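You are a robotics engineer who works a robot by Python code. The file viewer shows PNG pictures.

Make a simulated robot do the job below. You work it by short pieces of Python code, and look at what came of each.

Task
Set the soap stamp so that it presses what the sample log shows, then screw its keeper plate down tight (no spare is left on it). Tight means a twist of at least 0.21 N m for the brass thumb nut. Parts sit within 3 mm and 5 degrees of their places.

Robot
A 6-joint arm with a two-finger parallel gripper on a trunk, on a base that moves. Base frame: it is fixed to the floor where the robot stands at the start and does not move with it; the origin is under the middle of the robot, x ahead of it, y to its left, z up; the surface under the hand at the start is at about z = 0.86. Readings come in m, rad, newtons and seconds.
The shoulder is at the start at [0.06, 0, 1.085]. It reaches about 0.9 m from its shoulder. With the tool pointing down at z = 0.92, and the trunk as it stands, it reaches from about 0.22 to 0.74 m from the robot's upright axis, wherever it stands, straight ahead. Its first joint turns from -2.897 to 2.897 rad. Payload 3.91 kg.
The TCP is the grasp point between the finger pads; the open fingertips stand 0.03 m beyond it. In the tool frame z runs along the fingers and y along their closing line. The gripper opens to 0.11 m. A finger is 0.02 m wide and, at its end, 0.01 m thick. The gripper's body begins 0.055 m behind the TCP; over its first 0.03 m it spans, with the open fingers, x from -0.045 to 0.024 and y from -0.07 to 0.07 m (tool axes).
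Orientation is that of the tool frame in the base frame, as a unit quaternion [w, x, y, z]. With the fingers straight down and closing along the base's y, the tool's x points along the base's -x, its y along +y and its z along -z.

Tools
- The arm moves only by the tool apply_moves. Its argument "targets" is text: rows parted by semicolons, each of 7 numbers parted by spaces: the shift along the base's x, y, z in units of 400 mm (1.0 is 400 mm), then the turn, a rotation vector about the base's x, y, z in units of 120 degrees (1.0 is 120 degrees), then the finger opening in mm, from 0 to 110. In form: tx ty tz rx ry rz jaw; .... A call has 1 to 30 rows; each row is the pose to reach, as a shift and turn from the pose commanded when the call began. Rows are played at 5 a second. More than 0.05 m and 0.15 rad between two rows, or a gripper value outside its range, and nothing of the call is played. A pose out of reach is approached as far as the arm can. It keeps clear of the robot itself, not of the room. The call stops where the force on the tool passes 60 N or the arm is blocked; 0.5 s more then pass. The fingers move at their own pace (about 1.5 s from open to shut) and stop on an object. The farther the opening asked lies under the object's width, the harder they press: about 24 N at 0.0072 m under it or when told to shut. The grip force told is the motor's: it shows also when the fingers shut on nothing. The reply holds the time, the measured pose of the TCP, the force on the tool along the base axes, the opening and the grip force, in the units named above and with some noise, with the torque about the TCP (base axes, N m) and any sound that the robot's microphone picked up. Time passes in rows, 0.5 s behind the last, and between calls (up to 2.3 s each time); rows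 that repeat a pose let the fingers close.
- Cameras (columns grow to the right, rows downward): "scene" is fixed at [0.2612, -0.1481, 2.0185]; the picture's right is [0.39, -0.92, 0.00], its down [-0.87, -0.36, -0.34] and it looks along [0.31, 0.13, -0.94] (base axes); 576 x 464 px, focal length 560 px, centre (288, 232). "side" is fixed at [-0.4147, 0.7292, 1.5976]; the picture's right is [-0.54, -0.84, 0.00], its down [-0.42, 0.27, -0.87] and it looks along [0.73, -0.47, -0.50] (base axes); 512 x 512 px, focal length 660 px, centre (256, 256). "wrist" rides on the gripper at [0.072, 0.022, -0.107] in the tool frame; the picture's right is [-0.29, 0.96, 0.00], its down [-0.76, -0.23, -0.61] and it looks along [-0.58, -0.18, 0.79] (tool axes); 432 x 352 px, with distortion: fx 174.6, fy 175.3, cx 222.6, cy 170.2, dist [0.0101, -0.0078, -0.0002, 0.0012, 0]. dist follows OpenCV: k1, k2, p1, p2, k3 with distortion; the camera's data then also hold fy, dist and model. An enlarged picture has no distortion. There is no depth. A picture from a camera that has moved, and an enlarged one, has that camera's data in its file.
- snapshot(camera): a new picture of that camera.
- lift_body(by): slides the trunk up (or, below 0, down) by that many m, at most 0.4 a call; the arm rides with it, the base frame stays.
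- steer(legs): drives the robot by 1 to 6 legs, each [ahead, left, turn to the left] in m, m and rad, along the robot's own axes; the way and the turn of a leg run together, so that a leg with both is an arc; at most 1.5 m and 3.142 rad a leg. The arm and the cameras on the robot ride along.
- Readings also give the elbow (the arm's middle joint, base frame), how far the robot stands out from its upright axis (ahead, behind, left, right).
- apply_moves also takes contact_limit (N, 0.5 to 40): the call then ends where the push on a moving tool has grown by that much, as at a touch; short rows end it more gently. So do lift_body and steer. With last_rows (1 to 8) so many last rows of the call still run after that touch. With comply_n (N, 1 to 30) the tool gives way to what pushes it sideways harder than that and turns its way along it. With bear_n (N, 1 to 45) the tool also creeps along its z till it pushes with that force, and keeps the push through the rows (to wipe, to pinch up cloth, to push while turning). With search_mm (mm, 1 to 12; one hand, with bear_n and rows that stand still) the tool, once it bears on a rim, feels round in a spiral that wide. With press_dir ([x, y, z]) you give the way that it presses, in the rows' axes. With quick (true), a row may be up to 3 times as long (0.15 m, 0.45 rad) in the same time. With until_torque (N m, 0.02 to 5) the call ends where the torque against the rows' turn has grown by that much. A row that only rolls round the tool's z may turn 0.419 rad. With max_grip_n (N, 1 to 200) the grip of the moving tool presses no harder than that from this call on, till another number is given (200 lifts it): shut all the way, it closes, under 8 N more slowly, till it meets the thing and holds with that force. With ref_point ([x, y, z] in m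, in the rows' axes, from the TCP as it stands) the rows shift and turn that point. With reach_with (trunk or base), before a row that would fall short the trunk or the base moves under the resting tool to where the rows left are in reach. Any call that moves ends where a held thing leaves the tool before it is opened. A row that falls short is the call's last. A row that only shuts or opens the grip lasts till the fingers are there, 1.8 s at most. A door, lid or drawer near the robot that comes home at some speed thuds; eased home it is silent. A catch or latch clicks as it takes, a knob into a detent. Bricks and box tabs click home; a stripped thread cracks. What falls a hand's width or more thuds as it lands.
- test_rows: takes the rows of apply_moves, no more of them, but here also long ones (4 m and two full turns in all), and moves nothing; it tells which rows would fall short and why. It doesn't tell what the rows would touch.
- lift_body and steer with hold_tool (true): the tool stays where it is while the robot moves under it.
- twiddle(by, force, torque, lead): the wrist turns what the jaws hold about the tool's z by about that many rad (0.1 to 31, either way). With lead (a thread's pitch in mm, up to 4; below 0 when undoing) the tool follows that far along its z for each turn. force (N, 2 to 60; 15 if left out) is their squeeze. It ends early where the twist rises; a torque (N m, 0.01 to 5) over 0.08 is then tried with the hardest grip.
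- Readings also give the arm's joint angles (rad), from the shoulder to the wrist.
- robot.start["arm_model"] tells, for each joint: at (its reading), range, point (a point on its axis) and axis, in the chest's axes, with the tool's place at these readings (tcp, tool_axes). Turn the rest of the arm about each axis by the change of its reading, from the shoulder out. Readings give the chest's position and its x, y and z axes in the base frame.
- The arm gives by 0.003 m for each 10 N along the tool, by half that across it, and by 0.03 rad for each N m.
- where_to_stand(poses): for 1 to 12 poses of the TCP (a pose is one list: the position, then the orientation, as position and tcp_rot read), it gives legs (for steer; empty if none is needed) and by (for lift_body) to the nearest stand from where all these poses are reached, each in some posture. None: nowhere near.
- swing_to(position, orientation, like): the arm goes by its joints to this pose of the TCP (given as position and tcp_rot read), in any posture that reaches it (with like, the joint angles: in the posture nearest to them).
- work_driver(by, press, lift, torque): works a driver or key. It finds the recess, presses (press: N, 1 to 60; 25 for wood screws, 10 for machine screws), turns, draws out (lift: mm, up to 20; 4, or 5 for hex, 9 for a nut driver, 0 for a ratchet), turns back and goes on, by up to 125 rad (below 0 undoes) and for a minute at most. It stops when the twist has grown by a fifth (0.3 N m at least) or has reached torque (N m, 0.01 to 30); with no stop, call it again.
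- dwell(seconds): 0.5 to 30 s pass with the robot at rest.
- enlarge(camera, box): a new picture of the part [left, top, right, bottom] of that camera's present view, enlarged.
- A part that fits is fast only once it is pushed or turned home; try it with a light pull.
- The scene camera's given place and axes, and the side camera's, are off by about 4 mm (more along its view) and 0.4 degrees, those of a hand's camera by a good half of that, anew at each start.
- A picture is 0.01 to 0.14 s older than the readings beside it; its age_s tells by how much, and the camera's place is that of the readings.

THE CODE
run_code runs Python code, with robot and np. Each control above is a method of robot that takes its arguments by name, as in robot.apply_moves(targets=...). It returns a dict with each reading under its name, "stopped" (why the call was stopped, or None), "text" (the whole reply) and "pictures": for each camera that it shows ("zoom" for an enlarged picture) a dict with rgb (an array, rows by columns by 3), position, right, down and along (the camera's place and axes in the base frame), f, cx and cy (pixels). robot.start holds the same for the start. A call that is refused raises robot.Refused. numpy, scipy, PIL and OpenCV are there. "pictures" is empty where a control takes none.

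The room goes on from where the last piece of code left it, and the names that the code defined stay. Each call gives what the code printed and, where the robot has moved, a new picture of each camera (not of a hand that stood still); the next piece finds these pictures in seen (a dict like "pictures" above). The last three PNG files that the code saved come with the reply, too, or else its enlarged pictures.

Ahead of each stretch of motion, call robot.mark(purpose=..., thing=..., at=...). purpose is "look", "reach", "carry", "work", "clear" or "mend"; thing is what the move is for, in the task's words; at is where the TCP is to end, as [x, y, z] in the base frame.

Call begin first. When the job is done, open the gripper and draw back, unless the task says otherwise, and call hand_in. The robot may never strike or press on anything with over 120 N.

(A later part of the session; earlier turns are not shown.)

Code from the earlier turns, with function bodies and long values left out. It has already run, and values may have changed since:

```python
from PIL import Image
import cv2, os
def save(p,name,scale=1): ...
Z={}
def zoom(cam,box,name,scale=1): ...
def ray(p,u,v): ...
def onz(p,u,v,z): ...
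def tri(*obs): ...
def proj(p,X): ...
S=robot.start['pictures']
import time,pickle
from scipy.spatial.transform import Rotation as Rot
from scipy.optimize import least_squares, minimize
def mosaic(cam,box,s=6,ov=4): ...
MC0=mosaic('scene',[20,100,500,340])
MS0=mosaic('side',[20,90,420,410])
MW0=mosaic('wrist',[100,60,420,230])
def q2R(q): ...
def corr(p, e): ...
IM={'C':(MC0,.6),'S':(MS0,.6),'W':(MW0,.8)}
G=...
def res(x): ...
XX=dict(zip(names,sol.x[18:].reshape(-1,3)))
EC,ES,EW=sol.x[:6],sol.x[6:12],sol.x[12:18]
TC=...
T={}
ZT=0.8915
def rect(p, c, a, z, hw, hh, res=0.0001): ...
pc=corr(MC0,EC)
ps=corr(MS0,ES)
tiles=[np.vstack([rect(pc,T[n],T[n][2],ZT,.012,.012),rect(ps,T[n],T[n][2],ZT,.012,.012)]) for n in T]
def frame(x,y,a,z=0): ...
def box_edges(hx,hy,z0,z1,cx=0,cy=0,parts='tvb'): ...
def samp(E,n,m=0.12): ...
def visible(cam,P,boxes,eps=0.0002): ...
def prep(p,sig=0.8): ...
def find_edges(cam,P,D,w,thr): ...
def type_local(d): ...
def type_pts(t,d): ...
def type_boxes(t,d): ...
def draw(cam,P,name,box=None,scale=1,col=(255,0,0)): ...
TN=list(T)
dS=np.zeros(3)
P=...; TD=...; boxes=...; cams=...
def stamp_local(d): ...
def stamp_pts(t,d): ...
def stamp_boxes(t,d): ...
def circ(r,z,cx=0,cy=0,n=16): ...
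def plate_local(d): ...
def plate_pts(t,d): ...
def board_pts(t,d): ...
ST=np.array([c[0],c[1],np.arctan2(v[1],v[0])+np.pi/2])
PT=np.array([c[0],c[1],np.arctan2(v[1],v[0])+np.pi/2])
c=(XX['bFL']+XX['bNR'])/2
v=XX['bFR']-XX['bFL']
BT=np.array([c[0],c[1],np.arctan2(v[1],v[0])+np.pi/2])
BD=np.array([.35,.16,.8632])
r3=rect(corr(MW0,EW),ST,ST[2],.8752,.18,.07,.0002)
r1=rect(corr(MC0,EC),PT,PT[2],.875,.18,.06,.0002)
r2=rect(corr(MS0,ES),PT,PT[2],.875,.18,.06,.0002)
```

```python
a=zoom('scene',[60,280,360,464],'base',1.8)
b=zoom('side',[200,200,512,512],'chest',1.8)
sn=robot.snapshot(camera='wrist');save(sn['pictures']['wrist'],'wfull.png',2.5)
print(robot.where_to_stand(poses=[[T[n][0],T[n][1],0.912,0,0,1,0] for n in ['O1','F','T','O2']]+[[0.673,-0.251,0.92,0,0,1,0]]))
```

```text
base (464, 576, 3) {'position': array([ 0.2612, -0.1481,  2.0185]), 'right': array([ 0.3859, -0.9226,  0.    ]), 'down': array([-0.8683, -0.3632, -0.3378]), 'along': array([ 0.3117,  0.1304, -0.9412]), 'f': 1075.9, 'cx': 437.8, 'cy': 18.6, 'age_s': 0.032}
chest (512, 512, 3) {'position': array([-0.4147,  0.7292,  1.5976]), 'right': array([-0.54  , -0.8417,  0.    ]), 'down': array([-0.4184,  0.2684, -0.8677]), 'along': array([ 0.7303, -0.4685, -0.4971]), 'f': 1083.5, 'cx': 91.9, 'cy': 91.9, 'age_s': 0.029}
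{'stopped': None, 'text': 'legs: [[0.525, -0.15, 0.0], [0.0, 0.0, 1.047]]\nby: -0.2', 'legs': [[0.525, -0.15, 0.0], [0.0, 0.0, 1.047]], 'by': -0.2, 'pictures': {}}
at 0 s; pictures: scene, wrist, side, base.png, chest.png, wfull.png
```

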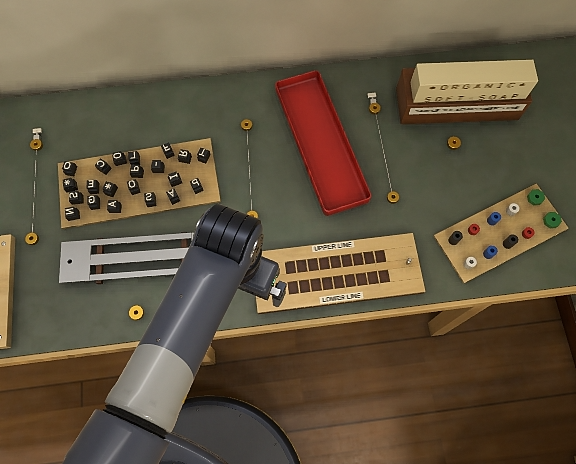

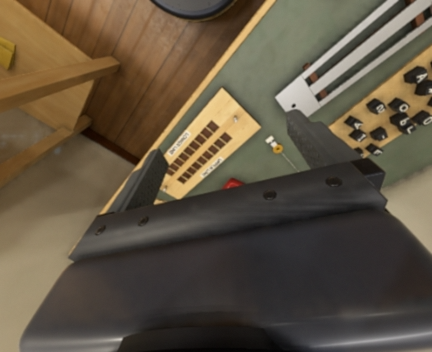

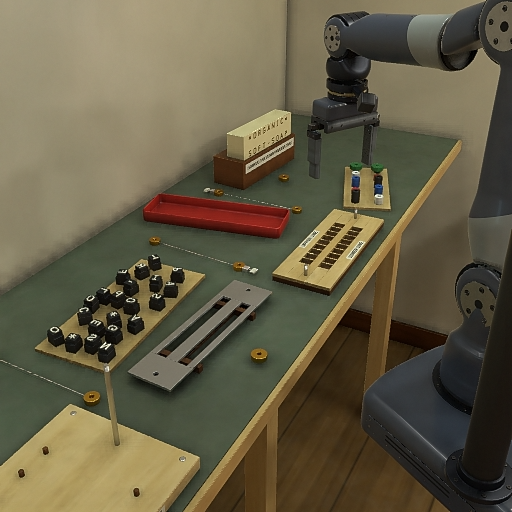

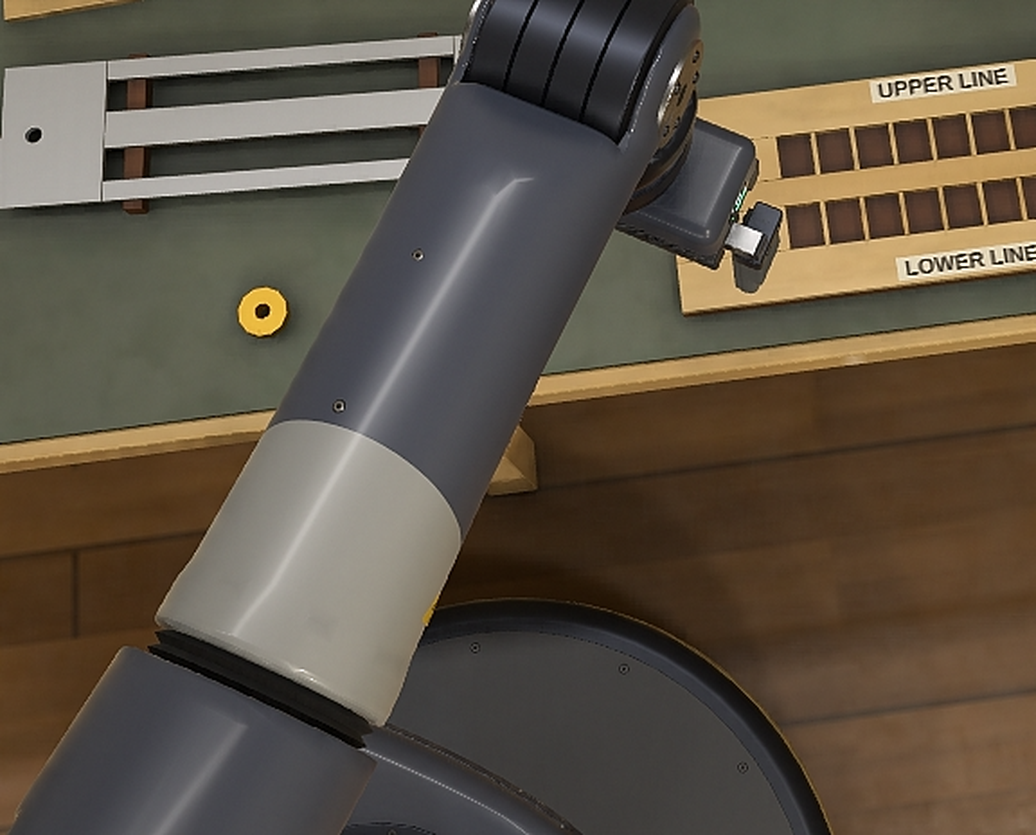

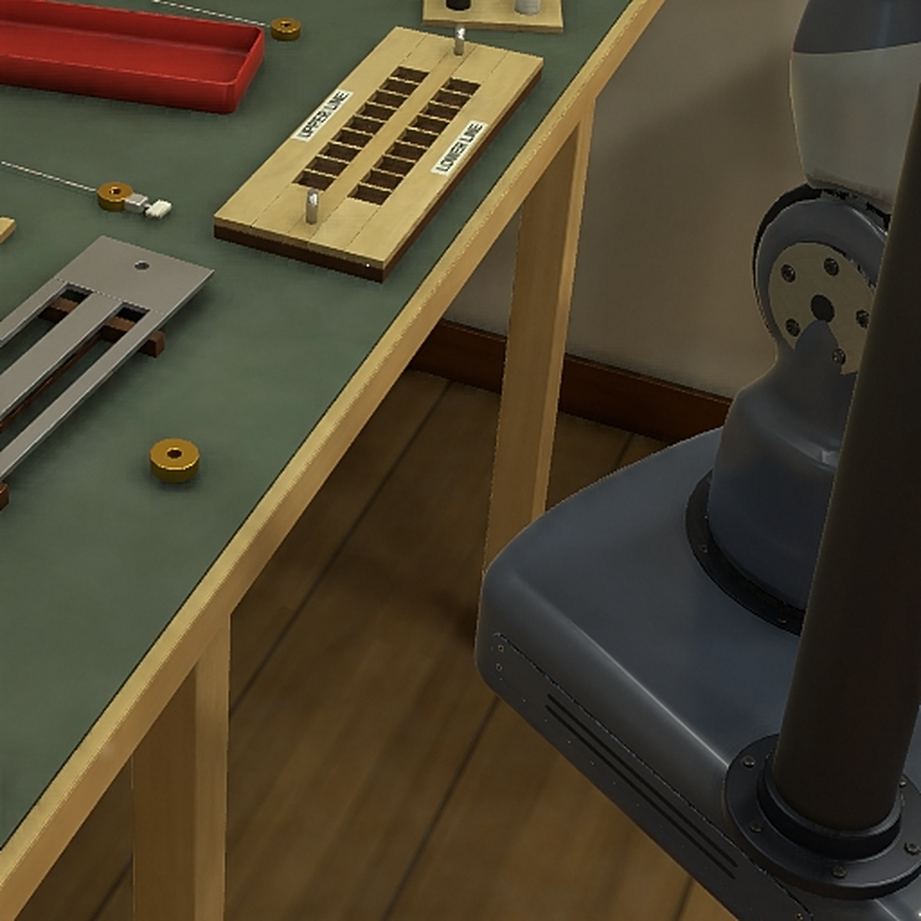

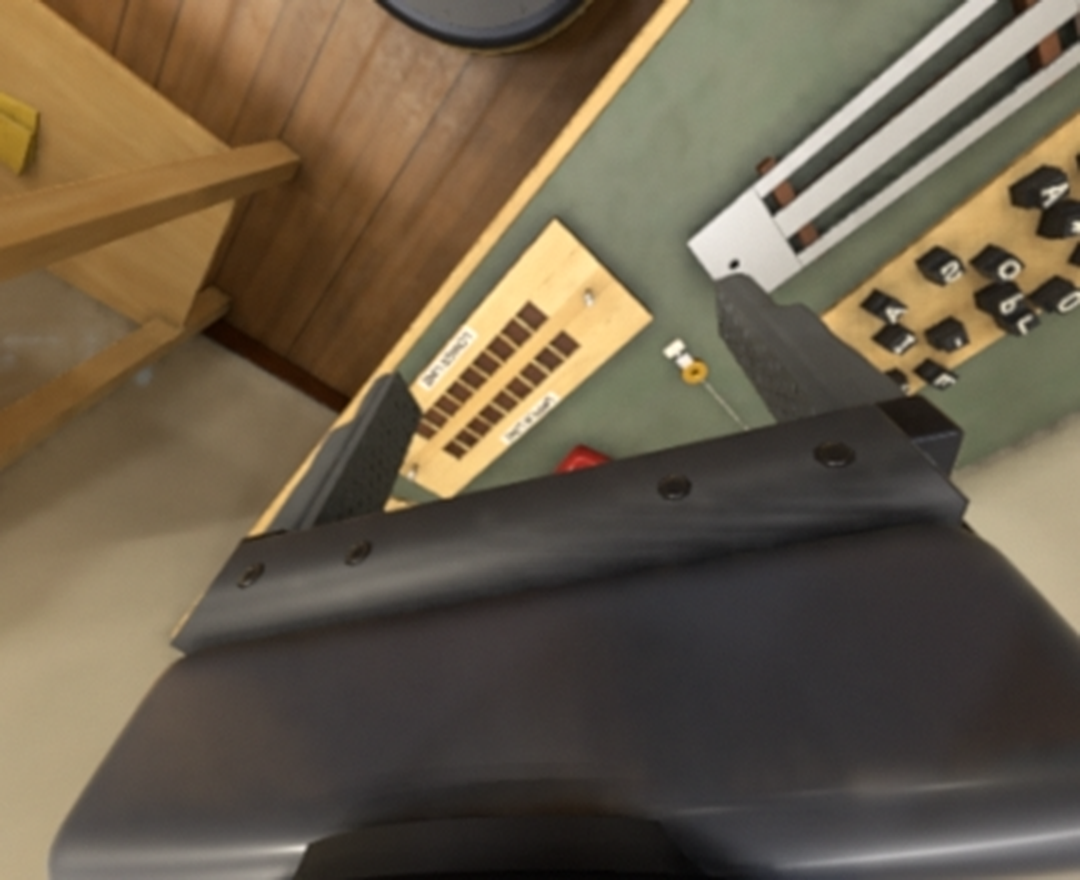

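```python
ab=lambda X:np.round([X[0]*np.cos(np.pi/6)+X[1]*.5,-X[0]*.5+X[1]*np.cos(np.pi/6),X[2]],3)
pb=corr(Z['base'],EC);pch=corr(Z['chest'],ES)
print('leg1 foot',ab(onz(pb,537/1.8,490/1.8,0)),ab(onz(pb,490/1.8,495/1.8,0)))
print('leg2 foot',ab(onz(corr(MC0,EC),1478/.6,849/.6,0)),ab(onz(corr(MC0,EC),1517/.6,843/.6,0)))
print('edge',ab(onz(corr(MC0,EC),710/.6,833/.6,.858)),ab(onz(corr(MC0,EC),1700/.6,706/.6,.858)))
print('edge low',ab(tri((corr(MC0,EC),1200/.6,797/.6),(pch,420/1.8,350/1.8))[0]))
for z in (.9,.88,.85): print('chest corner',z,onz(pch,487/1.8,575/1.8,z),onz(pch,720/1.8,430/1.8,z))
print('rod',tri((corr(S['side'],ES),116,444),(corr(S['side'],ES),116,444.01))[0] if 0 else onz(corr(S['side'],ES),116,444,.875))
cur=np.array(robot.start['position'])
for x in (.72,.735,.75,.765):
  for z in (.912,.95):
    d=(np.array([x,0,z])-cur)/.4
    print(x,z,robot.test_rows(targets=f"{d[0]} {d[1]} {d[2]} 0 0 0 110")['text'])
```

```text
leg1 foot [ 0.413 -0.037  0.   ] [0.414 0.01  0.   ]
leg2 foot [ 0.414 -0.809  0.   ] [ 0.415 -0.849  0.   ]
edge [ 0.368 -0.142  0.858] [ 0.368 -0.721  0.858]
edge low [ 0.411 -0.447  0.652]
chest corner 0.9 [0.1534 0.1662 0.9   ] [ 0.1761 -0.0299  0.9   ]
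chest corner 0.88 [0.1698 0.15   0.88  ] [ 0.1931 -0.0516  0.88  ]
chest corner 0.85 [0.1943 0.1258 0.85  ] [ 0.2186 -0.0843  0.85  ]
rod [0.288  0.5251 0.875 ]
0.72 0.912 every row is in reach
0.72 0.95 every row is in reach
0.735 0.912 every row is in reach
0.735 0.95 every row is in reach
0.75 0.912 every row is in reach
0.75 0.95 every row is in reach
0.765 0.912 would fall short: row 1 (row 1: joint 3 at its end (1 is at the shoulder); short by 0.007 m and 0.0 rad; no clear posture reaches the last pose from here; it does with the base 0.1 m ahead and 0.0 to the left; it does with the tool turned by [0.367, -0.367, 0.0] rad about the base axes; with reach_with the robot looks for a place from which the rows are in reach)
0.765 0.95 would fall short: row 1 (row 1: joint 3 at its end (1 is at the shoulder); short by 0.01 m and 0.0 rad; no clear posture reaches the last pose from here; it does with the base 0.1 m ahead and 0.0 to the left; it does with the tool turned by [0.367, -0.367, 0.0] rad about the base axes; with reach_with the robot looks for a place from which the rows are in reach)
at 0 s; pictures: scene, wrist, side
```

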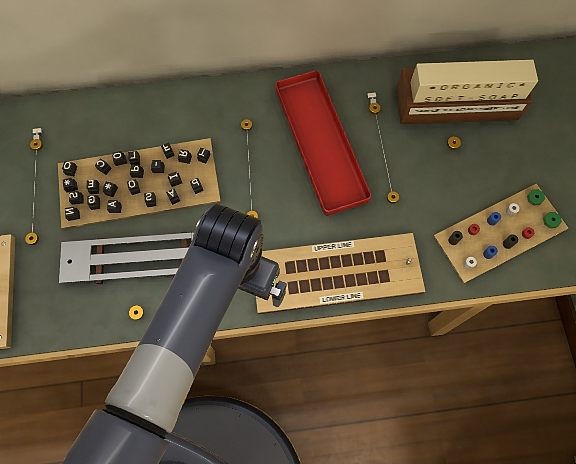

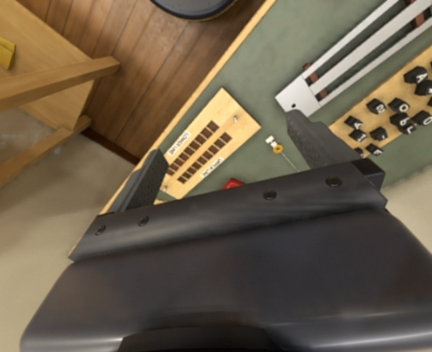

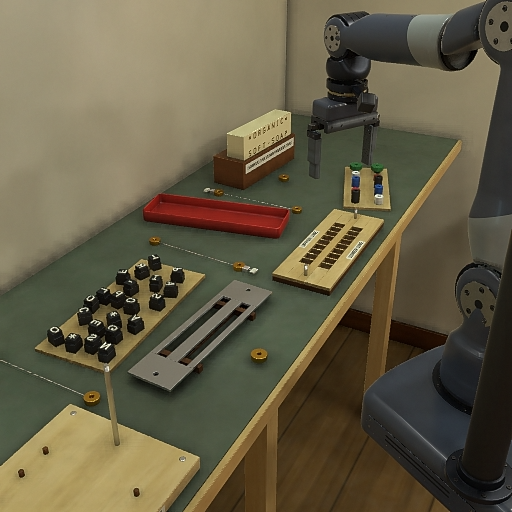

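```python
print({k:v for k,v in robot.start.items() if k not in('pictures','arm_model','text')})
robot.mark(purpose="reach",thing="the type for the soap stamp",at=[0.468,0.236,1.17])
r=robot.steer(legs=[[0.091,-0.005,0.5236]])
print(r['text']);LAST=r
```

```text
{'stopped': None, 'time_s': 0.0, 'position': [0.4385, 0.0032, 1.1706], 'tcp_rot': [0.0, 0.0, 1.0, 0.0], 'wrist_force': [-0.4, -0.1, 0.1], 'ft_torque': [0.01, 0.02, 0.02], 'gripper_width': 0.1102, 'finger_force': 0.1, 'joint angles': [-0.007, 0.213, 0.0, 1.48, 0.0, 1.449, 0.007], 'elbow': [0.1067, -0.0007, 1.4447], 'trunk travel left (down, up)': [-0.525, 0.065], 'robot x, y, heading': [0.0014, 0.001, 0.0], 'stands out': [0.483, 0.296, 0.296, 0.296], 'chest position': [0.0001, 0.0009, 1.085], 'chest axes': [[1.0, 0.0, -0.0004], [0.0, 1.0, -0.0005], [0.0004, 0.0005, 1.0]]}
time_s: 1.9
position: [0.466, 0.2378, 1.1713]
tcp_rot: [0.0, -0.257, 0.966, -0.001]
wrist_force: [0.2, -0.7, 0.3]
ft_torque: [0.0, 0.02, 0.0]
gripper_width: 0.1102
finger_force: 0.1
joint angles: [-0.007, 0.213, 0.0, 1.48, -0.002, 1.449, 0.007]
elbow: [0.1865, 0.074, 1.4482]
trunk travel left (down, up): [-0.525, 0.065]
robot x, y, heading: [0.0854, 0.0188, 0.515]
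stands out: [0.483, 0.296, 0.296, 0.296]
chest position: [0.0883, 0.0197, 1.0857]
chest axes: [[0.8681, 0.4964, -0.0002], [-0.4964, 0.8681, -0.0004], [0.0, 0.0005, 1.0]]
at 2 s; pictures: scene, wrist, side
```

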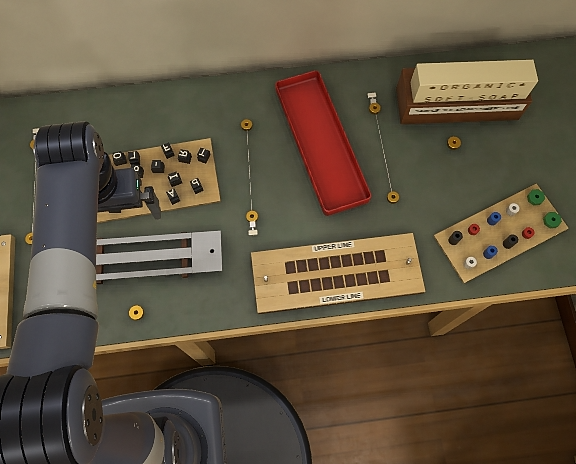

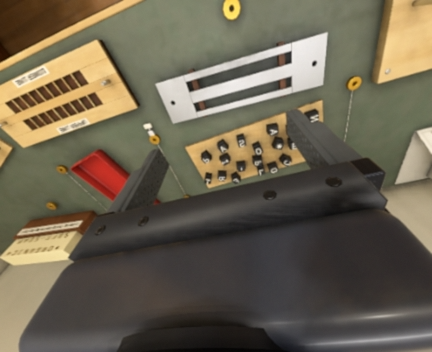

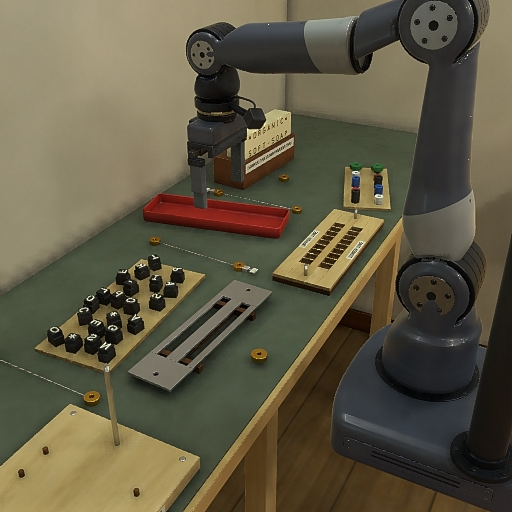

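```python
LAST1=LAST
MC1=prep(mosaic('scene',[95,140,440,320]))
MS1=prep(mosaic('side',[170,100,280,215]))
MW1=prep(mosaic('wrist',[0,10,370,225]))
print({k:v for k,v in MW1.items() if k not in('rgb','g')})
save(MC1,'a.png',0.8);save(MS1,'b.png',1.5);save(MW1,'c.png',0.8)
```

```text
{'f': 1047.6, 'cx': 1335.1, 'cy': 960.6999999999999, 'cam': 'wrist', 'position': array([0.3922, 0.2217, 1.2771]), 'right': array([-0.2235,  0.9747, -0.0017]), 'down': array([0.7736, 0.1784, 0.6081]), 'along': array([ 0.593 ,  0.1345, -0.7939]), 'pos_sd': array([0., 0., 0.]), 'ax_sd': array([0., 0., 0.])}
at 2 s; pictures: a.png, b.png, c.png
```

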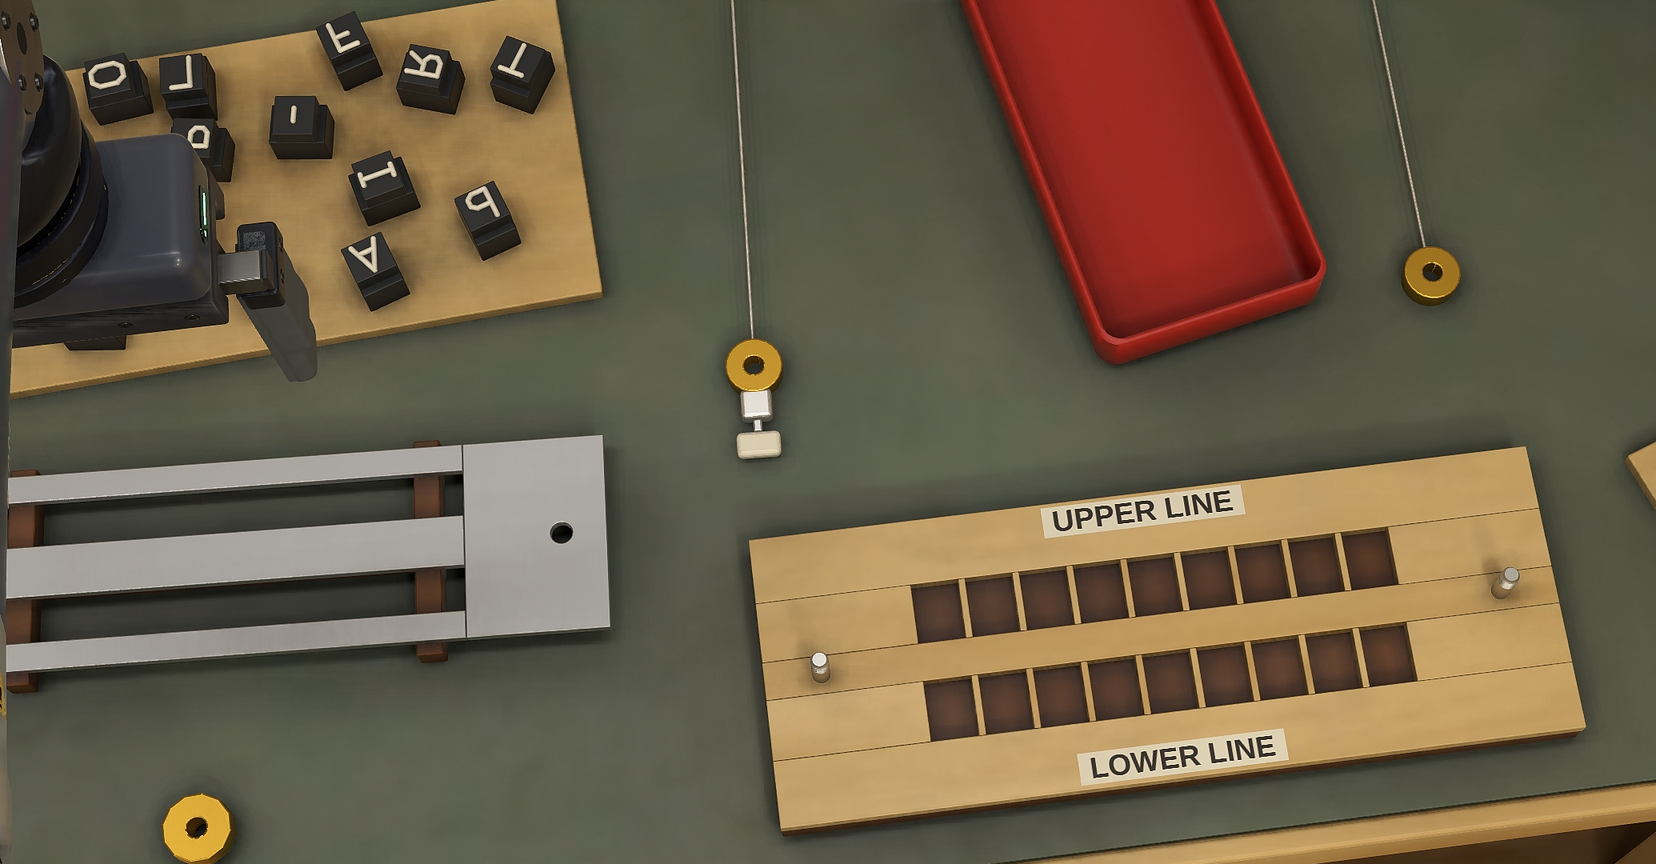

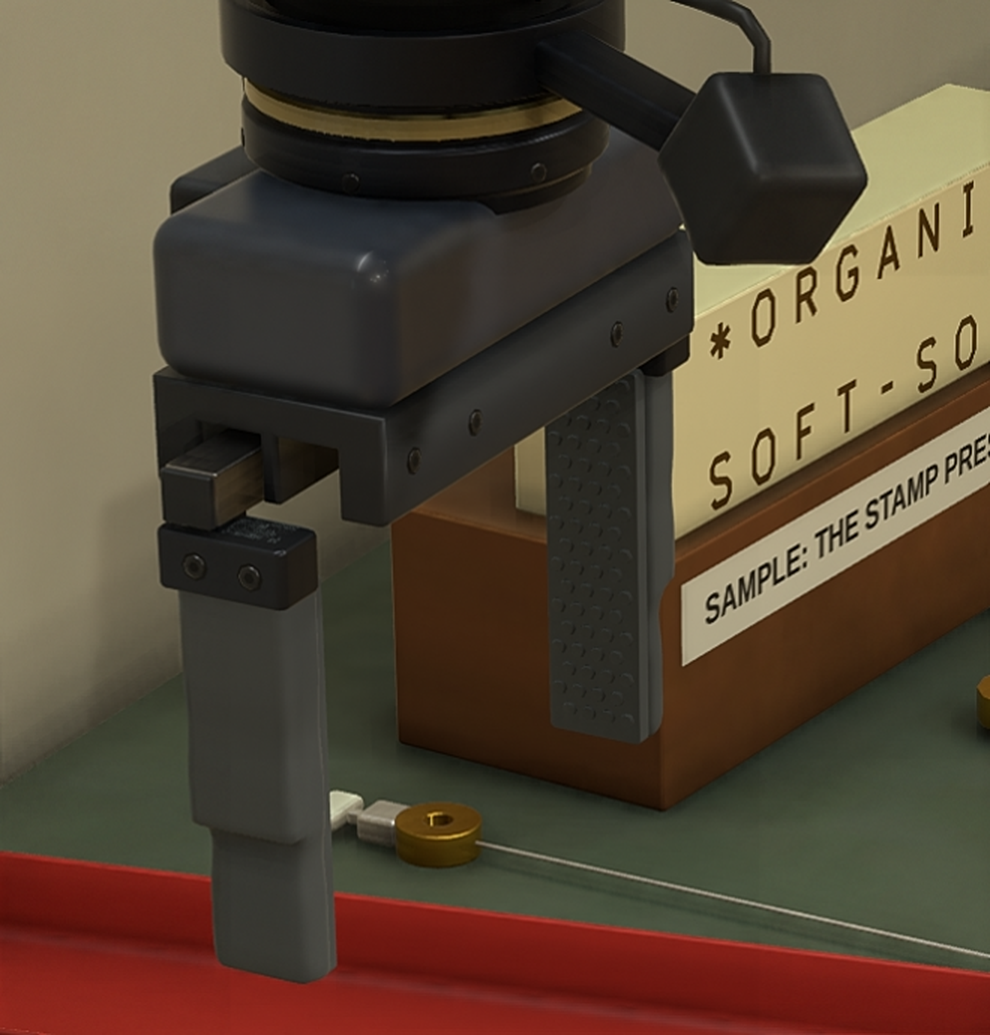

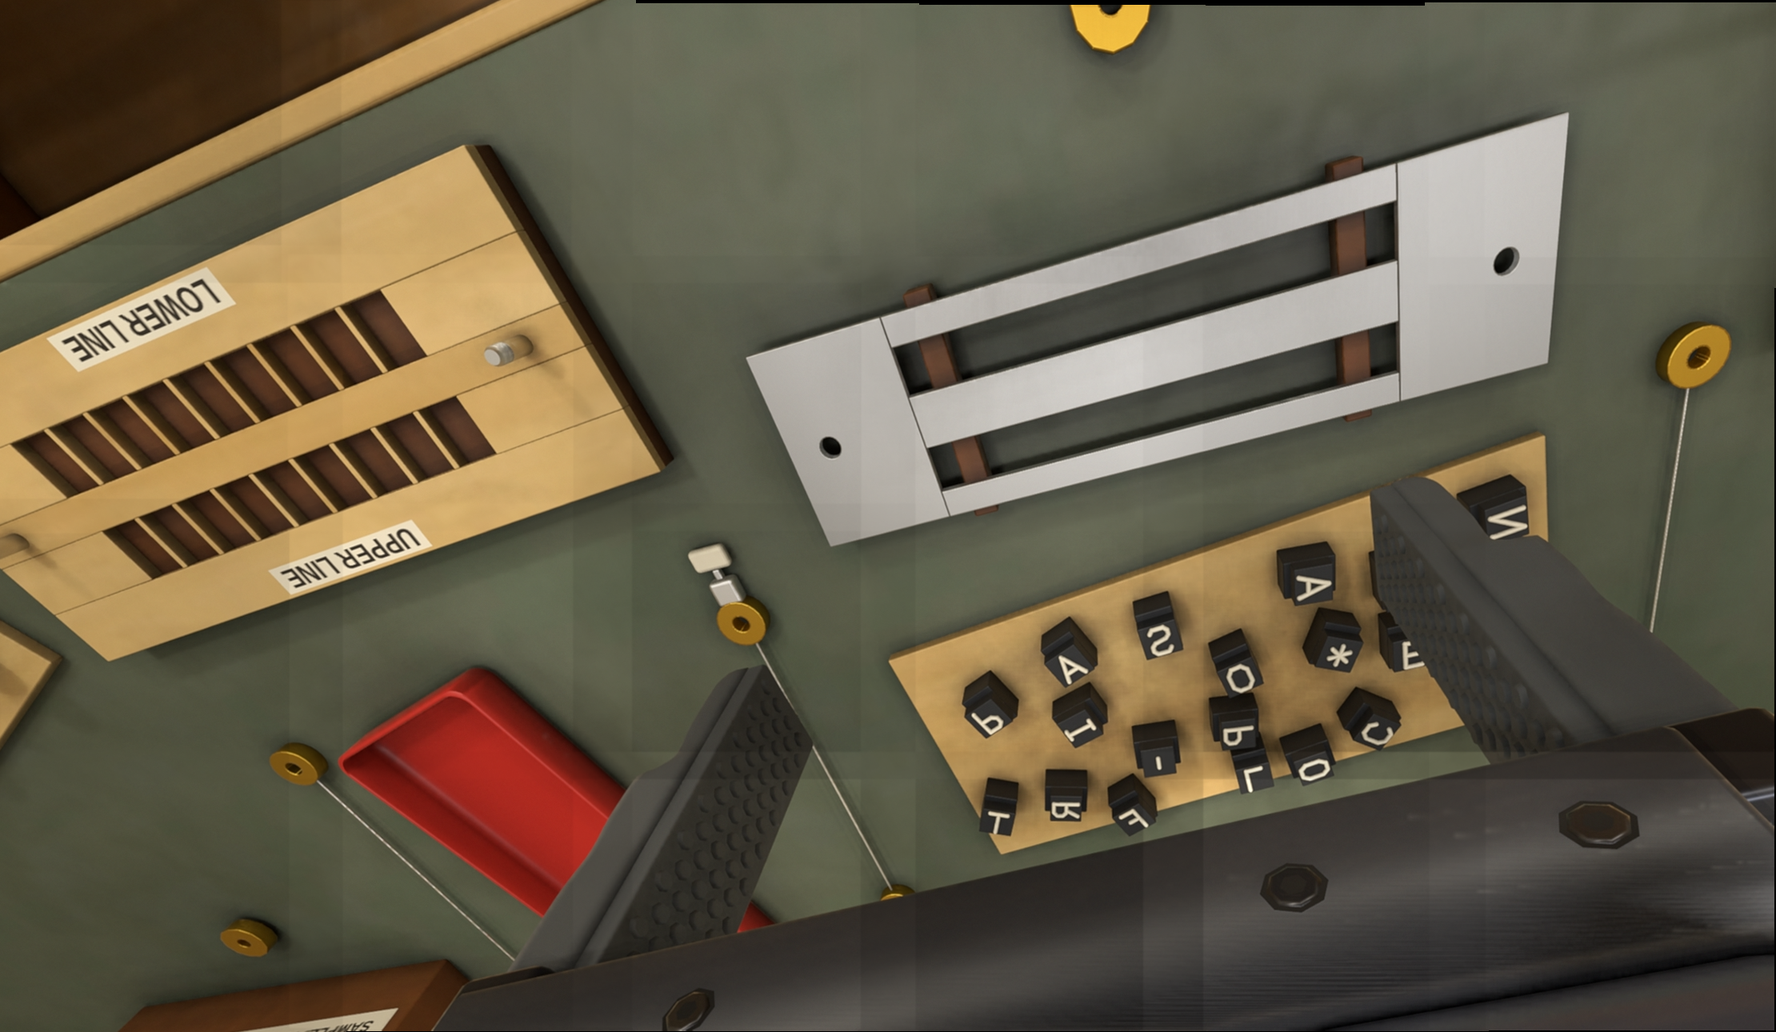

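```python
def tool_of(p):
    # tool pose from a wrist picture's camera data (nominal mount)
    A=np.stack([p['right'],p['down'],p['along']],1);U,_,Vt=np.linalg.svd(A);A=U@Vt
    R=A@MA.T;return np.array(p['position'])-R@MP,R
def fkR(r):
    m=robot.start['arm_model'];Rm=np.eye(3);X=np.array(m['tcp']);q=r['joint angles']
    Rt=np.array(m['tool_axes']).T
    for i in range(6,-1,-1):
        ax=np.array(m['axis'][i]);
        if np.linalg.norm(ax)<.5:continue
        Ri=Rot.from_rotvec(ax/np.linalg.norm(ax)*(q[i]-m['at'][i])).as_matrix();o=np.array(m['point'][i]);X=o+Ri@(X-o);Rt=Ri@Rt
    C=np.array(r['chest axes']).T
    return np.array(r['chest position'])+C@X,C@Rt
for p,r in((MW0,robot.start),(MW1,LAST1)):
    X,R=fkR(r);A=np.stack([p['right'],p['down'],p['along']],1)
    print(X,r['position']);print((R.T@A).T,R.T@(p['position']-np.array(r['position'])),R.T@(p['position']-X))
r=robot.snapshot(camera='wrist');print(r['text'],r['pictures']['wrist']['position'])
r=robot.snapshot(camera='wrist');print(r['text'],r['pictures']['wrist']['position'])
```

```text
[0.4371 0.0031 1.1716] [0.4385, 0.0032, 1.1706]
[[-0.2899  0.9571  0.0018]
 [-0.7596 -0.2288 -0.6088]
 [-0.5822 -0.1779  0.7933]] [ 0.0722  0.0215 -0.1065] [ 0.0708  0.0216 -0.1055]
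[0.4667 0.2381 1.1723] [0.466, 0.2378, 1.1713]
[[-0.29    0.957  -0.0001]
 [-0.7599 -0.2304 -0.6079]
 [-0.5817 -0.1763  0.7941]] [ 0.0721  0.0225 -0.1058] [ 0.0729  0.0225 -0.1048]
taken [0.3922 0.2217 1.2771]
taken [0.3922 0.2217 1.2771]
at 2 s; pictures: none, as the robot has not moved
```

```python
MA=np.array([[-0.29,0.957,0.0005],[-0.7597,-0.2296,-0.6083],[-0.582,-0.1771,0.7937]]).T;U,_,Vt=np.linalg.svd(MA);MA=U@Vt
MP=np.array([0.0721,0.022,-0.1065])
def grip_boxes(O,R,w,m=0.002):
    B=[(O,R,(-.047-m,-.075-m,-.2),(.026+m,.075+m,-.053+m))]
    for s in(-1,1):
        for t,z0,z1 in((.0105,0,.03),(.015,-.06,.007)):
            y=sorted([s*(w/2-m),s*(w/2+t+m)]);B.append((O,R,(-.01-m,y[0],z0),(.01+m,y[1],z1+m)))
    return B
def finger_pts(w,fd):
    hx,zt,dy=fd;E=[]
    for s in(-1,1):
        y=s*(w/2+dy)
        E+=[[(-hx,y,-.03),(-hx,y,zt)],[(-hx,y,zt),(hx,y,zt)],[(hx,y,-.03),(hx,y,zt)]]
    return samp(E,10,0.15)
def in_poly(uv,poly):
    from matplotlib.path import Path
    return Path(poly).contains_points(uv)
def in_poly(uv,poly):
    poly=np.array(poly,np.float32)
    return np.array([cv2.pointPolygonTest(poly,(float(u),float(v)),False)>=0 for u,v in uv])
VIEWS=[dict(p=MC0,k='C',mask=np.array([(430,870),(600,520),(625,440),(700,365),(800,385),(880,430),(880,555),(945,585),(970,680),(940,755),(880,730),(785,690),(700,870)])/.6,types=list(TN)),
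 dict(p=MS0,k='S',types=list(TN),mask=np.array([(1010,620),(1045,620),(1045,675),(1010,675)])/.6),
 dict(p=MC1,k='C',mask=np.array([(0,0),(60,0),(110,120),(230,130),(320,270),(325,390),(0,400)])/.8,types=[]),
 dict(p=MW0,k='W',w=.110,types=list(TN)),dict(p=MW1,k='W',w=.110,types=list(TN))]
PAR=dict(EC=EC.copy(),ES=ES.copy(),EW=EW.copy(),ST=ST.copy(),SD=np.array([.35,.13,.8752,.021,.027,.024,.022,.006,.859]),PT=PT.copy(),PD=np.array([.34,.09,.875,.214,.0214,.022,.15,.005]),BT=BT.copy(),BD=BD.copy(),TD=TD+np.array([0,0,0,.0005,.0005,.0005]))
for n in TN:PAR['t'+n]=T[n].copy()
for i,v in enumerate(VIEWS):
    if v['k']=='W':PAR['n%d'%i]=np.zeros(6)
def vcam(i,P):
    v=VIEWS[i];e=P['E'+v['k']]
    return corr(v['p'],e+P['n%d'%i] if v['k']=='W' else e)
def world(P,types):
    L=[stamp_pts(P['ST'],P['SD']),plate_pts(P['PT'],P['PD']),board_pts(P['BT'],P['BD'])]
    Pl,Dl=type_local(P['TD'])
    for n in TN:
        O,A=frame(*P['t'+n]);L.append((O+Pl@A.T,Dl@A.T))
    if types is None:return np.vstack([a for a,b in L])
    lab=np.concatenate([[l]*len(a) for l,(a,b) in zip(['stamp','plate','board']+TN,L)])
    return np.vstack([a for a,b in L]),np.vstack([b for a,b in L]),lab
SCREW=[('W',3,(1118,584),(1,1)),('W',3,(814,647),(1,0)),('W',3,(208,773),(-1,0))]
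def run_ba(ws,free=None,verbose=True):
    global PAR
    keys=[k for k in PAR if free is None or k in free];sz=[len(PAR[k]) for k in keys]
    def unpack(x):
        P=dict(PAR);o=0
        for k,s in zip(keys,sz):P[k]=x[o:o+s];o+=s
        return P
    for w in ws:
        X,D,lab=world(PAR,1);obs=[]
        for i,v in enumerate(VIEWS):
            cam=vcam(i,PAR);boxes=stamp_boxes(PAR['ST'],PAR['SD'])+sum([type_boxes(PAR['t'+n],PAR['TD']) for n in TN if n not in v.get('gone',[])],[])+v.get('boxes',[])
            if v['k']=='W':boxes=boxes+grip_boxes(*tool_of(v['p']),v['w'])
            use=np.isin(lab,v.get('objs',['stamp','plate','board'])+v['types'])&((X-cam['position'])@cam['along']>.05)
            idx=np.where(use)[0];uv=proj(cam,X[idx]);H,W=cam['rgb'].shape[:2]
            idx=idx[(uv[:,0]>10)&(uv[:,1]>10)&(uv[:,0]<W-10)&(uv[:,1]<H-10)]
            idx=idx[visible(cam,X[idx],boxes)]
            if 'mask' in v:idx=idx[~in_poly(proj(cam,X[idx]),v['mask'])]
            q,nn,ok,b=find_edges(cam,X[idx],D[idx],w*v.get('ws',1),12 if v['k']!='W' else 8)
            lum=np.max([cv2.remap(cam['g'][...,2],(q[:,:1]+k*nn[:,:1]).astype(np.float32),(q[:,1:]+k*nn[:,1:]).astype(np.float32),cv2.INTER_LINEAR)[:,0] for k in(-3,3)],0)
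            ok&=~(np.isin(lab[idx],TN)&(lum>(105 if v['k']!='W' else 125)))
            obs.append((idx[ok],q[ok],nn[ok]))
        def r(x,parts=False):
            P=unpack(x);X=world(P,None)
            R=[((proj(vcam(i,P),X[idx])-q)*nn).sum(1)/(1.5*VIEWS[i].get('ws',1)) for i,(idx,q,nn) in enumerate(obs)]
            if parts:return R
            R+=[P['EC']/np.array([.003,.003,.006,.005,.005,.005]),P['ES']/np.array([.003,.003,.006,.005,.005,.005]),P['EW']/np.array([.002,.002,.003,.003,.003,.003])]
            R+=[P[k]/np.array([.0003]*3+[.0007]*3) for k in P if k[0]=='n']
            R+=[[(P['TD'][3]-P['BD'][2])/2e-4]]+extra(P)
            return np.concatenate(R)
        s=least_squares(r,np.concatenate([PAR[k] for k in keys]),x_scale=1e-3,loss=lambda z:rho(z,sum(len(o[0]) for o in obs)),max_nfev=12)
        PAR={k:np.array(v) for k,v in unpack(s.x).items()}
        if verbose:print(w,[(len(a),round(float(np.median(np.abs(a)))*1.5,2)) for a in r(s.x,True)])
    cov=np.linalg.pinv(s.jac.T@s.jac);sd=unpack(np.sqrt(np.diag(cov)))
    return sd,obs
def rho(z,n,c=0.15):
    t=1+z/c;out=np.stack([2*c*(t**.5-1),t**-.5,-.5/c*t**-1.5]);out[0,n:]=z[n:];out[1,n:]=1;out[2,n:]=0
    return out
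def extra(P):
    R=[]
    for c,uv,Xg in G:
        i=3 if c=='W' else 1
        O,Rt=tool_of(MW0);cam=corr(VIEWS[i]['p'],P['E'+c])
        R.append((proj(cam,O+Rt@np.array(Xg))-np.array(uv)/IM[c][1])/(5 if c=='W' else 3))
    return R
t=time.time();sd,obs=run_ba([8,5,3,2]);print(time.time()-t)
for k in PAR:
    if k[0]!='t':print(k,PAR[k]*1000,sd[k]*1000)
X,D,lab=world(PAR,1)
draw(vcam(4,PAR),X[obs[4][0]],'a.png',scale=0.8);draw(vcam(2,PAR),X[obs[2][0]],'b.png',scale=0.8);
```

```text
8 [(2656, 0.25), (2244, 0.31), (651, 0.21), (1097, 0.3), (1553, 0.3)]
5 [(2623, 0.23), (2253, 0.25), (642, 0.18), (1104, 0.25), (1587, 0.23)]
3 [(2544, 0.2), (2233, 0.22), (626, 0.12), (1091, 0.21), (1574, 0.2)]
2 [(2527, 0.18), (2237, 0.21), (642, 0.12), (1055, 0.19), (1548, 0.19)]
15.497352123260498
EC [ 1.5115 -1.1718  6.6201 -1.7062 -0.2904 -2.5306] [0.9924 1.0924 1.7188 0.8944 0.7483 1.2739]
ES [ 2.5978  2.2993 -1.8537  0.6825 -4.3981 -3.4653] [1.4876 0.7676 2.2107 0.3772 1.207  0.7731]
EW [ 0.6261  1.598   2.1069 -3.3094  0.9796  1.4972] [0.3266 0.3593 0.6357 0.8455 0.9563 1.1575]
ST [ 597.4652 -120.9659  525.5067] [0.9102 0.6969 1.364 ]
SD [350.4383 130.0282 875.8035  21.1732  27.1731  24.0358  22.0293   6.5508 857.5088] [0.8031 0.3023 1.1137 0.0707 0.0762 0.0558 0.0547 0.1476 1.1536]
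PT [467.8619 274.7148 476.3451] [0.6341 0.5044 1.3805]
PD [340.3989  89.7618 875.8274 214.804   21.1771  22.0228 150.2964   4.9354] [0.7629 0.2284 1.1127 0.4793 0.0867 0.0615 0.3439 0.062 ]
BT [622.4969 367.2612 584.4485] [0.9301 0.727  1.4431]
BD [350.4553 159.9196 864.6125] [0.7924 0.3879 1.1513]
TD [ 19.7884  25.6169  18.7638 865.3013 882.5066 891.6681] [0.0526 0.074  0.0692 1.1472 1.1125 1.0948]
n3 [ 0.0927 -0.1353 -0.1433  0.3133  0.5026  0.4989] [0.2697 0.2605 0.2419 0.5907 0.5338 0.5062]
n4 [-0.1132  0.2194  0.1024 -0.5268 -0.4824 -0.4812] [0.2828 0.2614 0.2389 0.5925 0.5364 0.506 ]
at 2 s; pictures: a.png, b.png
```

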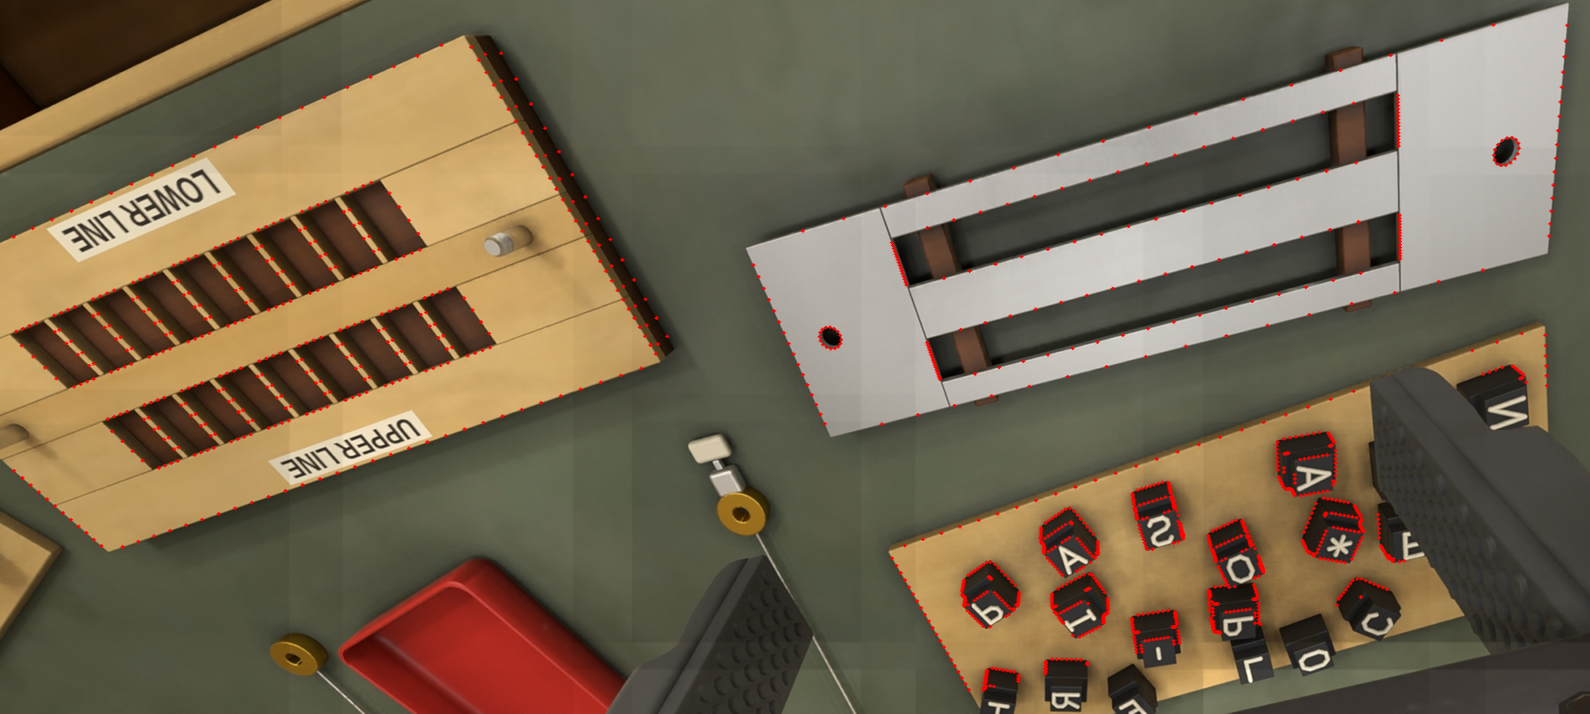

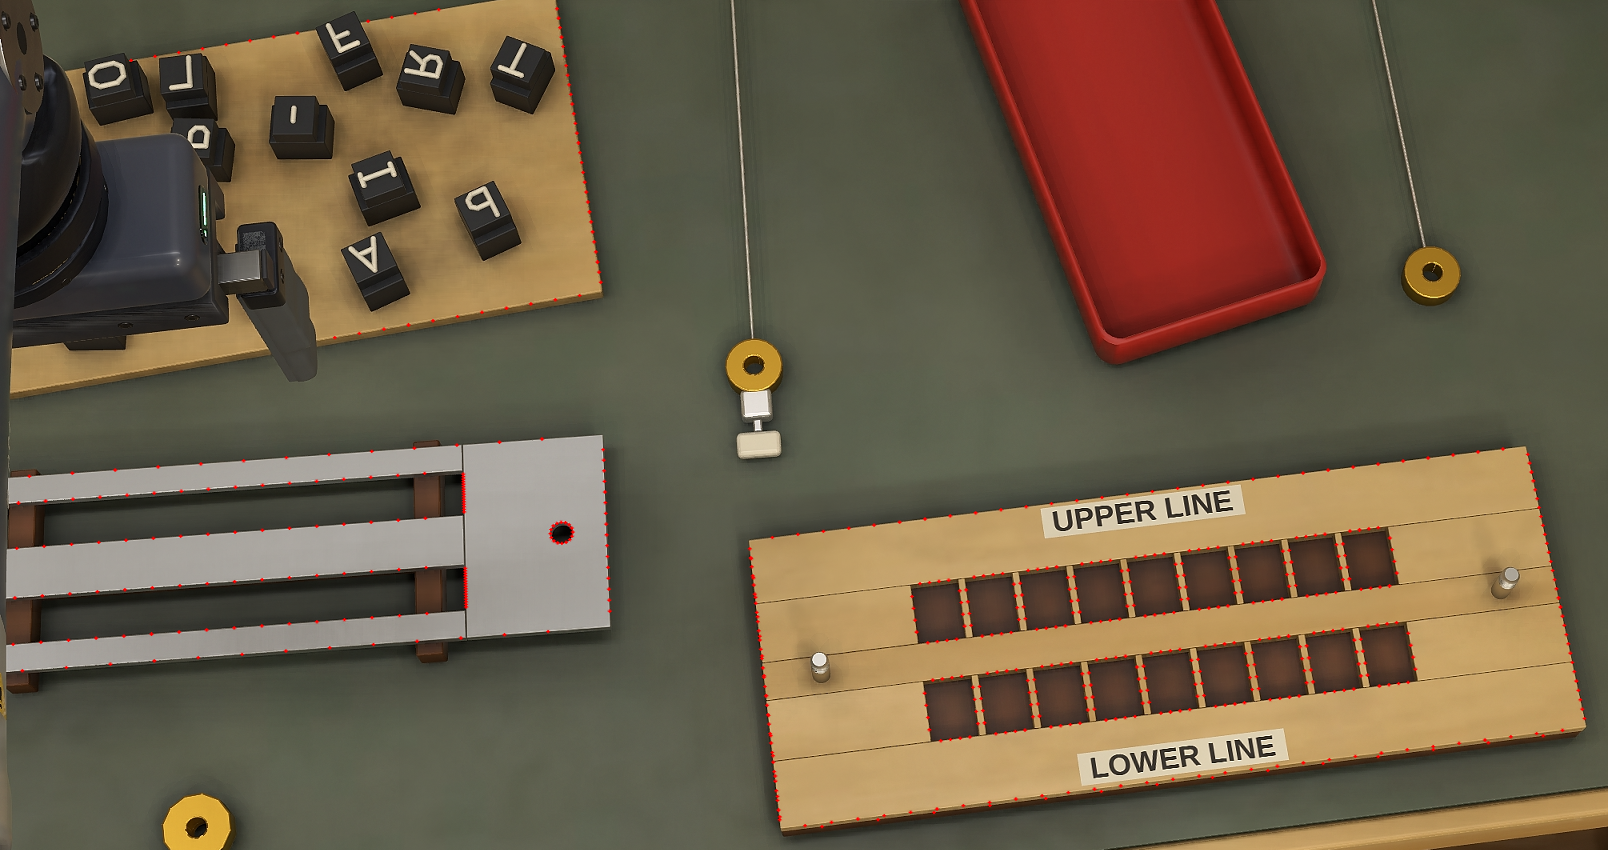

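```python
def extra(P):
    R=[[(P['SD'][5]-.024)/1e-5,(P['PD'][6]-.15)/1e-4]]
    for c,uv,Xg in G:
        i=3 if c=='W' else 1
        O,Rt=tool_of(MW0);cam=corr(VIEWS[i]['p'],P['E'+c])
        R.append((proj(cam,O+Rt@np.array(Xg))-np.array(uv)/IM[c][1])/(5 if c=='W' else 3))
    return R
sd,obs=run_ba([2])
for k in ['EW','ST','SD','TD','BD']:print(k,PAR[k]*1000,sd[k]*1000)
def poly(t,x0,x1,y0,y1):
    O,A=frame(*t);return (O+np.array([[x0,y0,0],[x1,y0,0],[x1,y1,0],[x0,y1,0]])@A.T)[:,:2]
def pdist(a,b):
    def d(a,b):
        s=np.linspace(0,1,41)[:,None,None];pts=(a*(1-s)+np.roll(a,-1,0)*s).reshape(-1,2)
        return min(-cv2.pointPolygonTest((b*1000).astype(np.float32),(float(x*1000),float(y*1000)),True) for x,y in pts)
    return min(d(a,b),d(b,a))
for n in TN:
    t=PAR['t'+n];out=[]
    for m in TN:
        if m==n or np.linalg.norm(PAR['t'+m][:2]-t[:2])>.06:continue
        c=min(pdist(poly(t,-.01,.01,s*.0125,s*.0225),poly(PAR['t'+m],-.01,.01,-.0095,.0095)) for s in(-1,1))
        if c<8:out.append((m,round(c,1)))
    print(n,t[:2],round(np.degrees(t[2]),1),out)
```

```text
2 [(2514, 0.18), (2238, 0.21), (642, 0.12), (1047, 0.19), (1550, 0.18)]
EW [ 0.6257  1.536   1.9871 -3.2896  0.927   1.55  ] [0.3267 0.3516 0.615  0.8363 0.9549 1.1525]
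ST [ 596.9696 -120.5981  525.4264] [0.5709 0.4513 1.3582]
SD [349.8928 129.8138 876.4814  21.1409  27.1302  23.9992  21.9948   6.5442 858.2212] [0.1914 0.0965 0.6037 0.0525 0.0472 0.0093 0.0253 0.147  0.6276]
TD [ 19.7519  25.5744  18.7287 865.9941 883.1766 892.3234] [0.0301 0.0483 0.0557 0.6315 0.626  0.6235]
BD [349.902  159.6625 865.3122] [0.2297 0.1698 0.6375]
O1 [0.5876 0.5174] 12.6 [('*1', 6.4)]
C [0.6202 0.4513] 79.1 []
O2 [0.6521 0.427 ] -51.5 [('C', 2.6), ('L', 0.2)]
L [0.6664 0.3962] 31.0 [('P1', -0.0)]
P1 [0.6389 0.3761] -68.6 []
*1 [0.5518 0.4964] -51.1 []
E [0.5692 0.447 ] 27.9 [('G', 5.2)]
*2 [0.5785 0.4099] 1.9 [('G', 6.6)]
O3 [0.6034 0.3643] 41.4 [('P1', 2.7)]
S1 [0.5305 0.4687] -60.1 [('E', 6.3), ('G', 6.8)]
G [0.5373 0.4272] 30.4 [('E', 5.1)]
A1 [0.5446 0.3813] 113.8 []
N [0.4943 0.4573] -55.0 []
F [0.7132 0.3362] -130.4 []
R [0.7137 0.2938] -78.8 [('F', 5.4), ('T', 7.6)]
T [0.7338 0.2554] -179.0 []
- [0.6675 0.338 ] -66.8 []
I [0.6551 0.2887] -44.7 []
P2 [0.6598 0.2376] 50.5 []
S2 [0.591  0.3162] 31.8 []
A2 [0.617  0.2738] -130.0 [('I', 4.1)]
at 2 s; pictures: none, as the robot has not moved
```

```python
RD=np.diag([-1.,1,-1])
def Rz(psi):return Rot.from_rotvec([0,0,psi]).as_matrix()@RD
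def yaw(R):return np.arctan2(R[1,1],R[0,1])-np.pi/2
def wrap(a):return (a+np.pi)%(2*np.pi)-np.pi
def tilt(R):return Rot.from_matrix(R@Rz(yaw(R)).T).as_rotvec()[:2]
LOG=[]
def now():
    p=robot.snapshot(camera='wrist')['pictures']['wrist'];return tool_of(p)
O,R=tool_of(MW1)
CMD=dict(p=O.copy(),psi=wrap(yaw(R)),jaw=110.)
def play(rows,**kw):
    # rows: (pos, psi, jaw) absolute, in commanded terms
    global LAST,NOWP
    out=[];pp,ps=CMD['p'],CMD['psi']
    for p,psi,j in rows:
        assert np.linalg.norm(p-pp)<.0499 and abs(psi-ps)<(.149 if np.linalg.norm(p-pp)>1e-6 else .41),(p,pp,psi,ps)
        pp,ps=p,psi
        d=(p-CMD['p'])/.4;out.append("%.6f %.6f %.6f 0 0 %.6f %.2f"%(*d,(psi-CMD['psi'])/np.radians(120),j))
    r=robot.apply_moves(targets='; '.join(out),**kw);LAST=r
    CMD.update(p=np.array(rows[-1][0],float),psi=rows[-1][1],jaw=rows[-1][2])
    pw=r['pictures'].get('wrist') or robot.snapshot(camera='wrist')['pictures']['wrist']
    O,R=tool_of(pw);NOWP=(O,R)
    LOG.append(dict(cmd=dict(CMD),O=O,R=R,r={k:v for k,v in r.items() if k!='pictures'}))
    print('t',r['time_s'],'stop',r['stopped'],'n',len(rows),'| pos',O,'err mm',np.round((O-CMD['p'])*1000,2),'read',np.round((np.array(r['position'])-O)*1000,1),'yaw err',round(np.degrees(wrap(yaw(R)-CMD['psi'])),2),'tilt',np.round(tilt(R)*1000,1),'F',r['wrist_force'],'w',r['gripper_width'],r['finger_force'])
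    ex=[l for l in r['text'].split('\n') if l.split(':')[0] not in STD]
    if ex:print(ex)
    return r
STD=[l.split(':')[0] for l in LAST1['text'].split('\n')]
def ease(n,k=2.5):
    v=np.minimum(1,np.minimum(np.arange(1,n+1),np.arange(n,0,-1))/k);return np.cumsum(v)/v.sum()
def glide(p0,psi0,p1,psi1,j0,j1,arch=0.,vmax=.046,wmax=.142):
    for n in range(2,40):
        s=ease(n);P=p0+(p1-p0)*s[:,None];P[:,2]+=arch*np.sqrt(np.clip(4*s*(1-s),0,1));A=psi0+(psi1-psi0)*s
        if np.linalg.norm(np.diff(np.vstack([p0,P]),axis=0),axis=1).max()<vmax and np.abs(np.diff(np.r_[psi0,A])).max()<wmax:break
    return [(P[i],A[i],j1) for i in range(n)]
V=lambda *a:np.array(a,float)
UP=V(0,0,1)
t=PAR['t*1'];psi=t[2]+np.pi/2;hov=V(t[0],t[1],.936)
rows=glide(CMD['p'],CMD['psi'],hov+UP*.015,psi,110,26,arch=.02)+[(hov,psi,26)]
robot.mark(purpose="reach",thing="the * type",at=[t[0],t[1],.9145])
play(rows);print(LAST['text'])
```

```text
t 5.1 stop None n 11 | pos [0.5514 0.4958 0.9379] err mm [-0.37 -0.63  1.87] read [ 2.3 -0.4 -0.8] yaw err -0.18 tilt [-2.4  3.8] F [0.0, -0.3, 0.0] w 0.0254 0.2
["joints allow a turn about the tool's z of: [2.793, -3.142]"]
time_s: 5.1
position: [0.5537, 0.4954, 0.9371]
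tcp_rot: [-0.002, -0.332, 0.943, -0.001]
wrist_force: [0.0, -0.3, 0.0]
ft_torque: [0.03, -0.01, -0.06]
gripper_width: 0.0254
finger_force: 0.2
joint angles: [-0.305, 1.066, 0.0, 0.86, 0.0, 1.218, 0.148]
elbow: [0.3479, 0.2747, 1.2872]
joints allow a turn about the tool's z of: [2.793, -3.142]
trunk travel left (down, up): [-0.525, 0.065]
robot x, y, heading: [0.0854, 0.0187, 0.513]
stands out: [0.69, 0.296, 0.296, 0.296]
chest position: [0.0897, 0.0195, 1.0842]
chest axes: [[0.8685, 0.4957, -0.0011], [-0.4957, 0.8685, -0.0009], [0.0005, 0.0013, 1.0]]
at 5 s; pictures: scene, wrist, side
```

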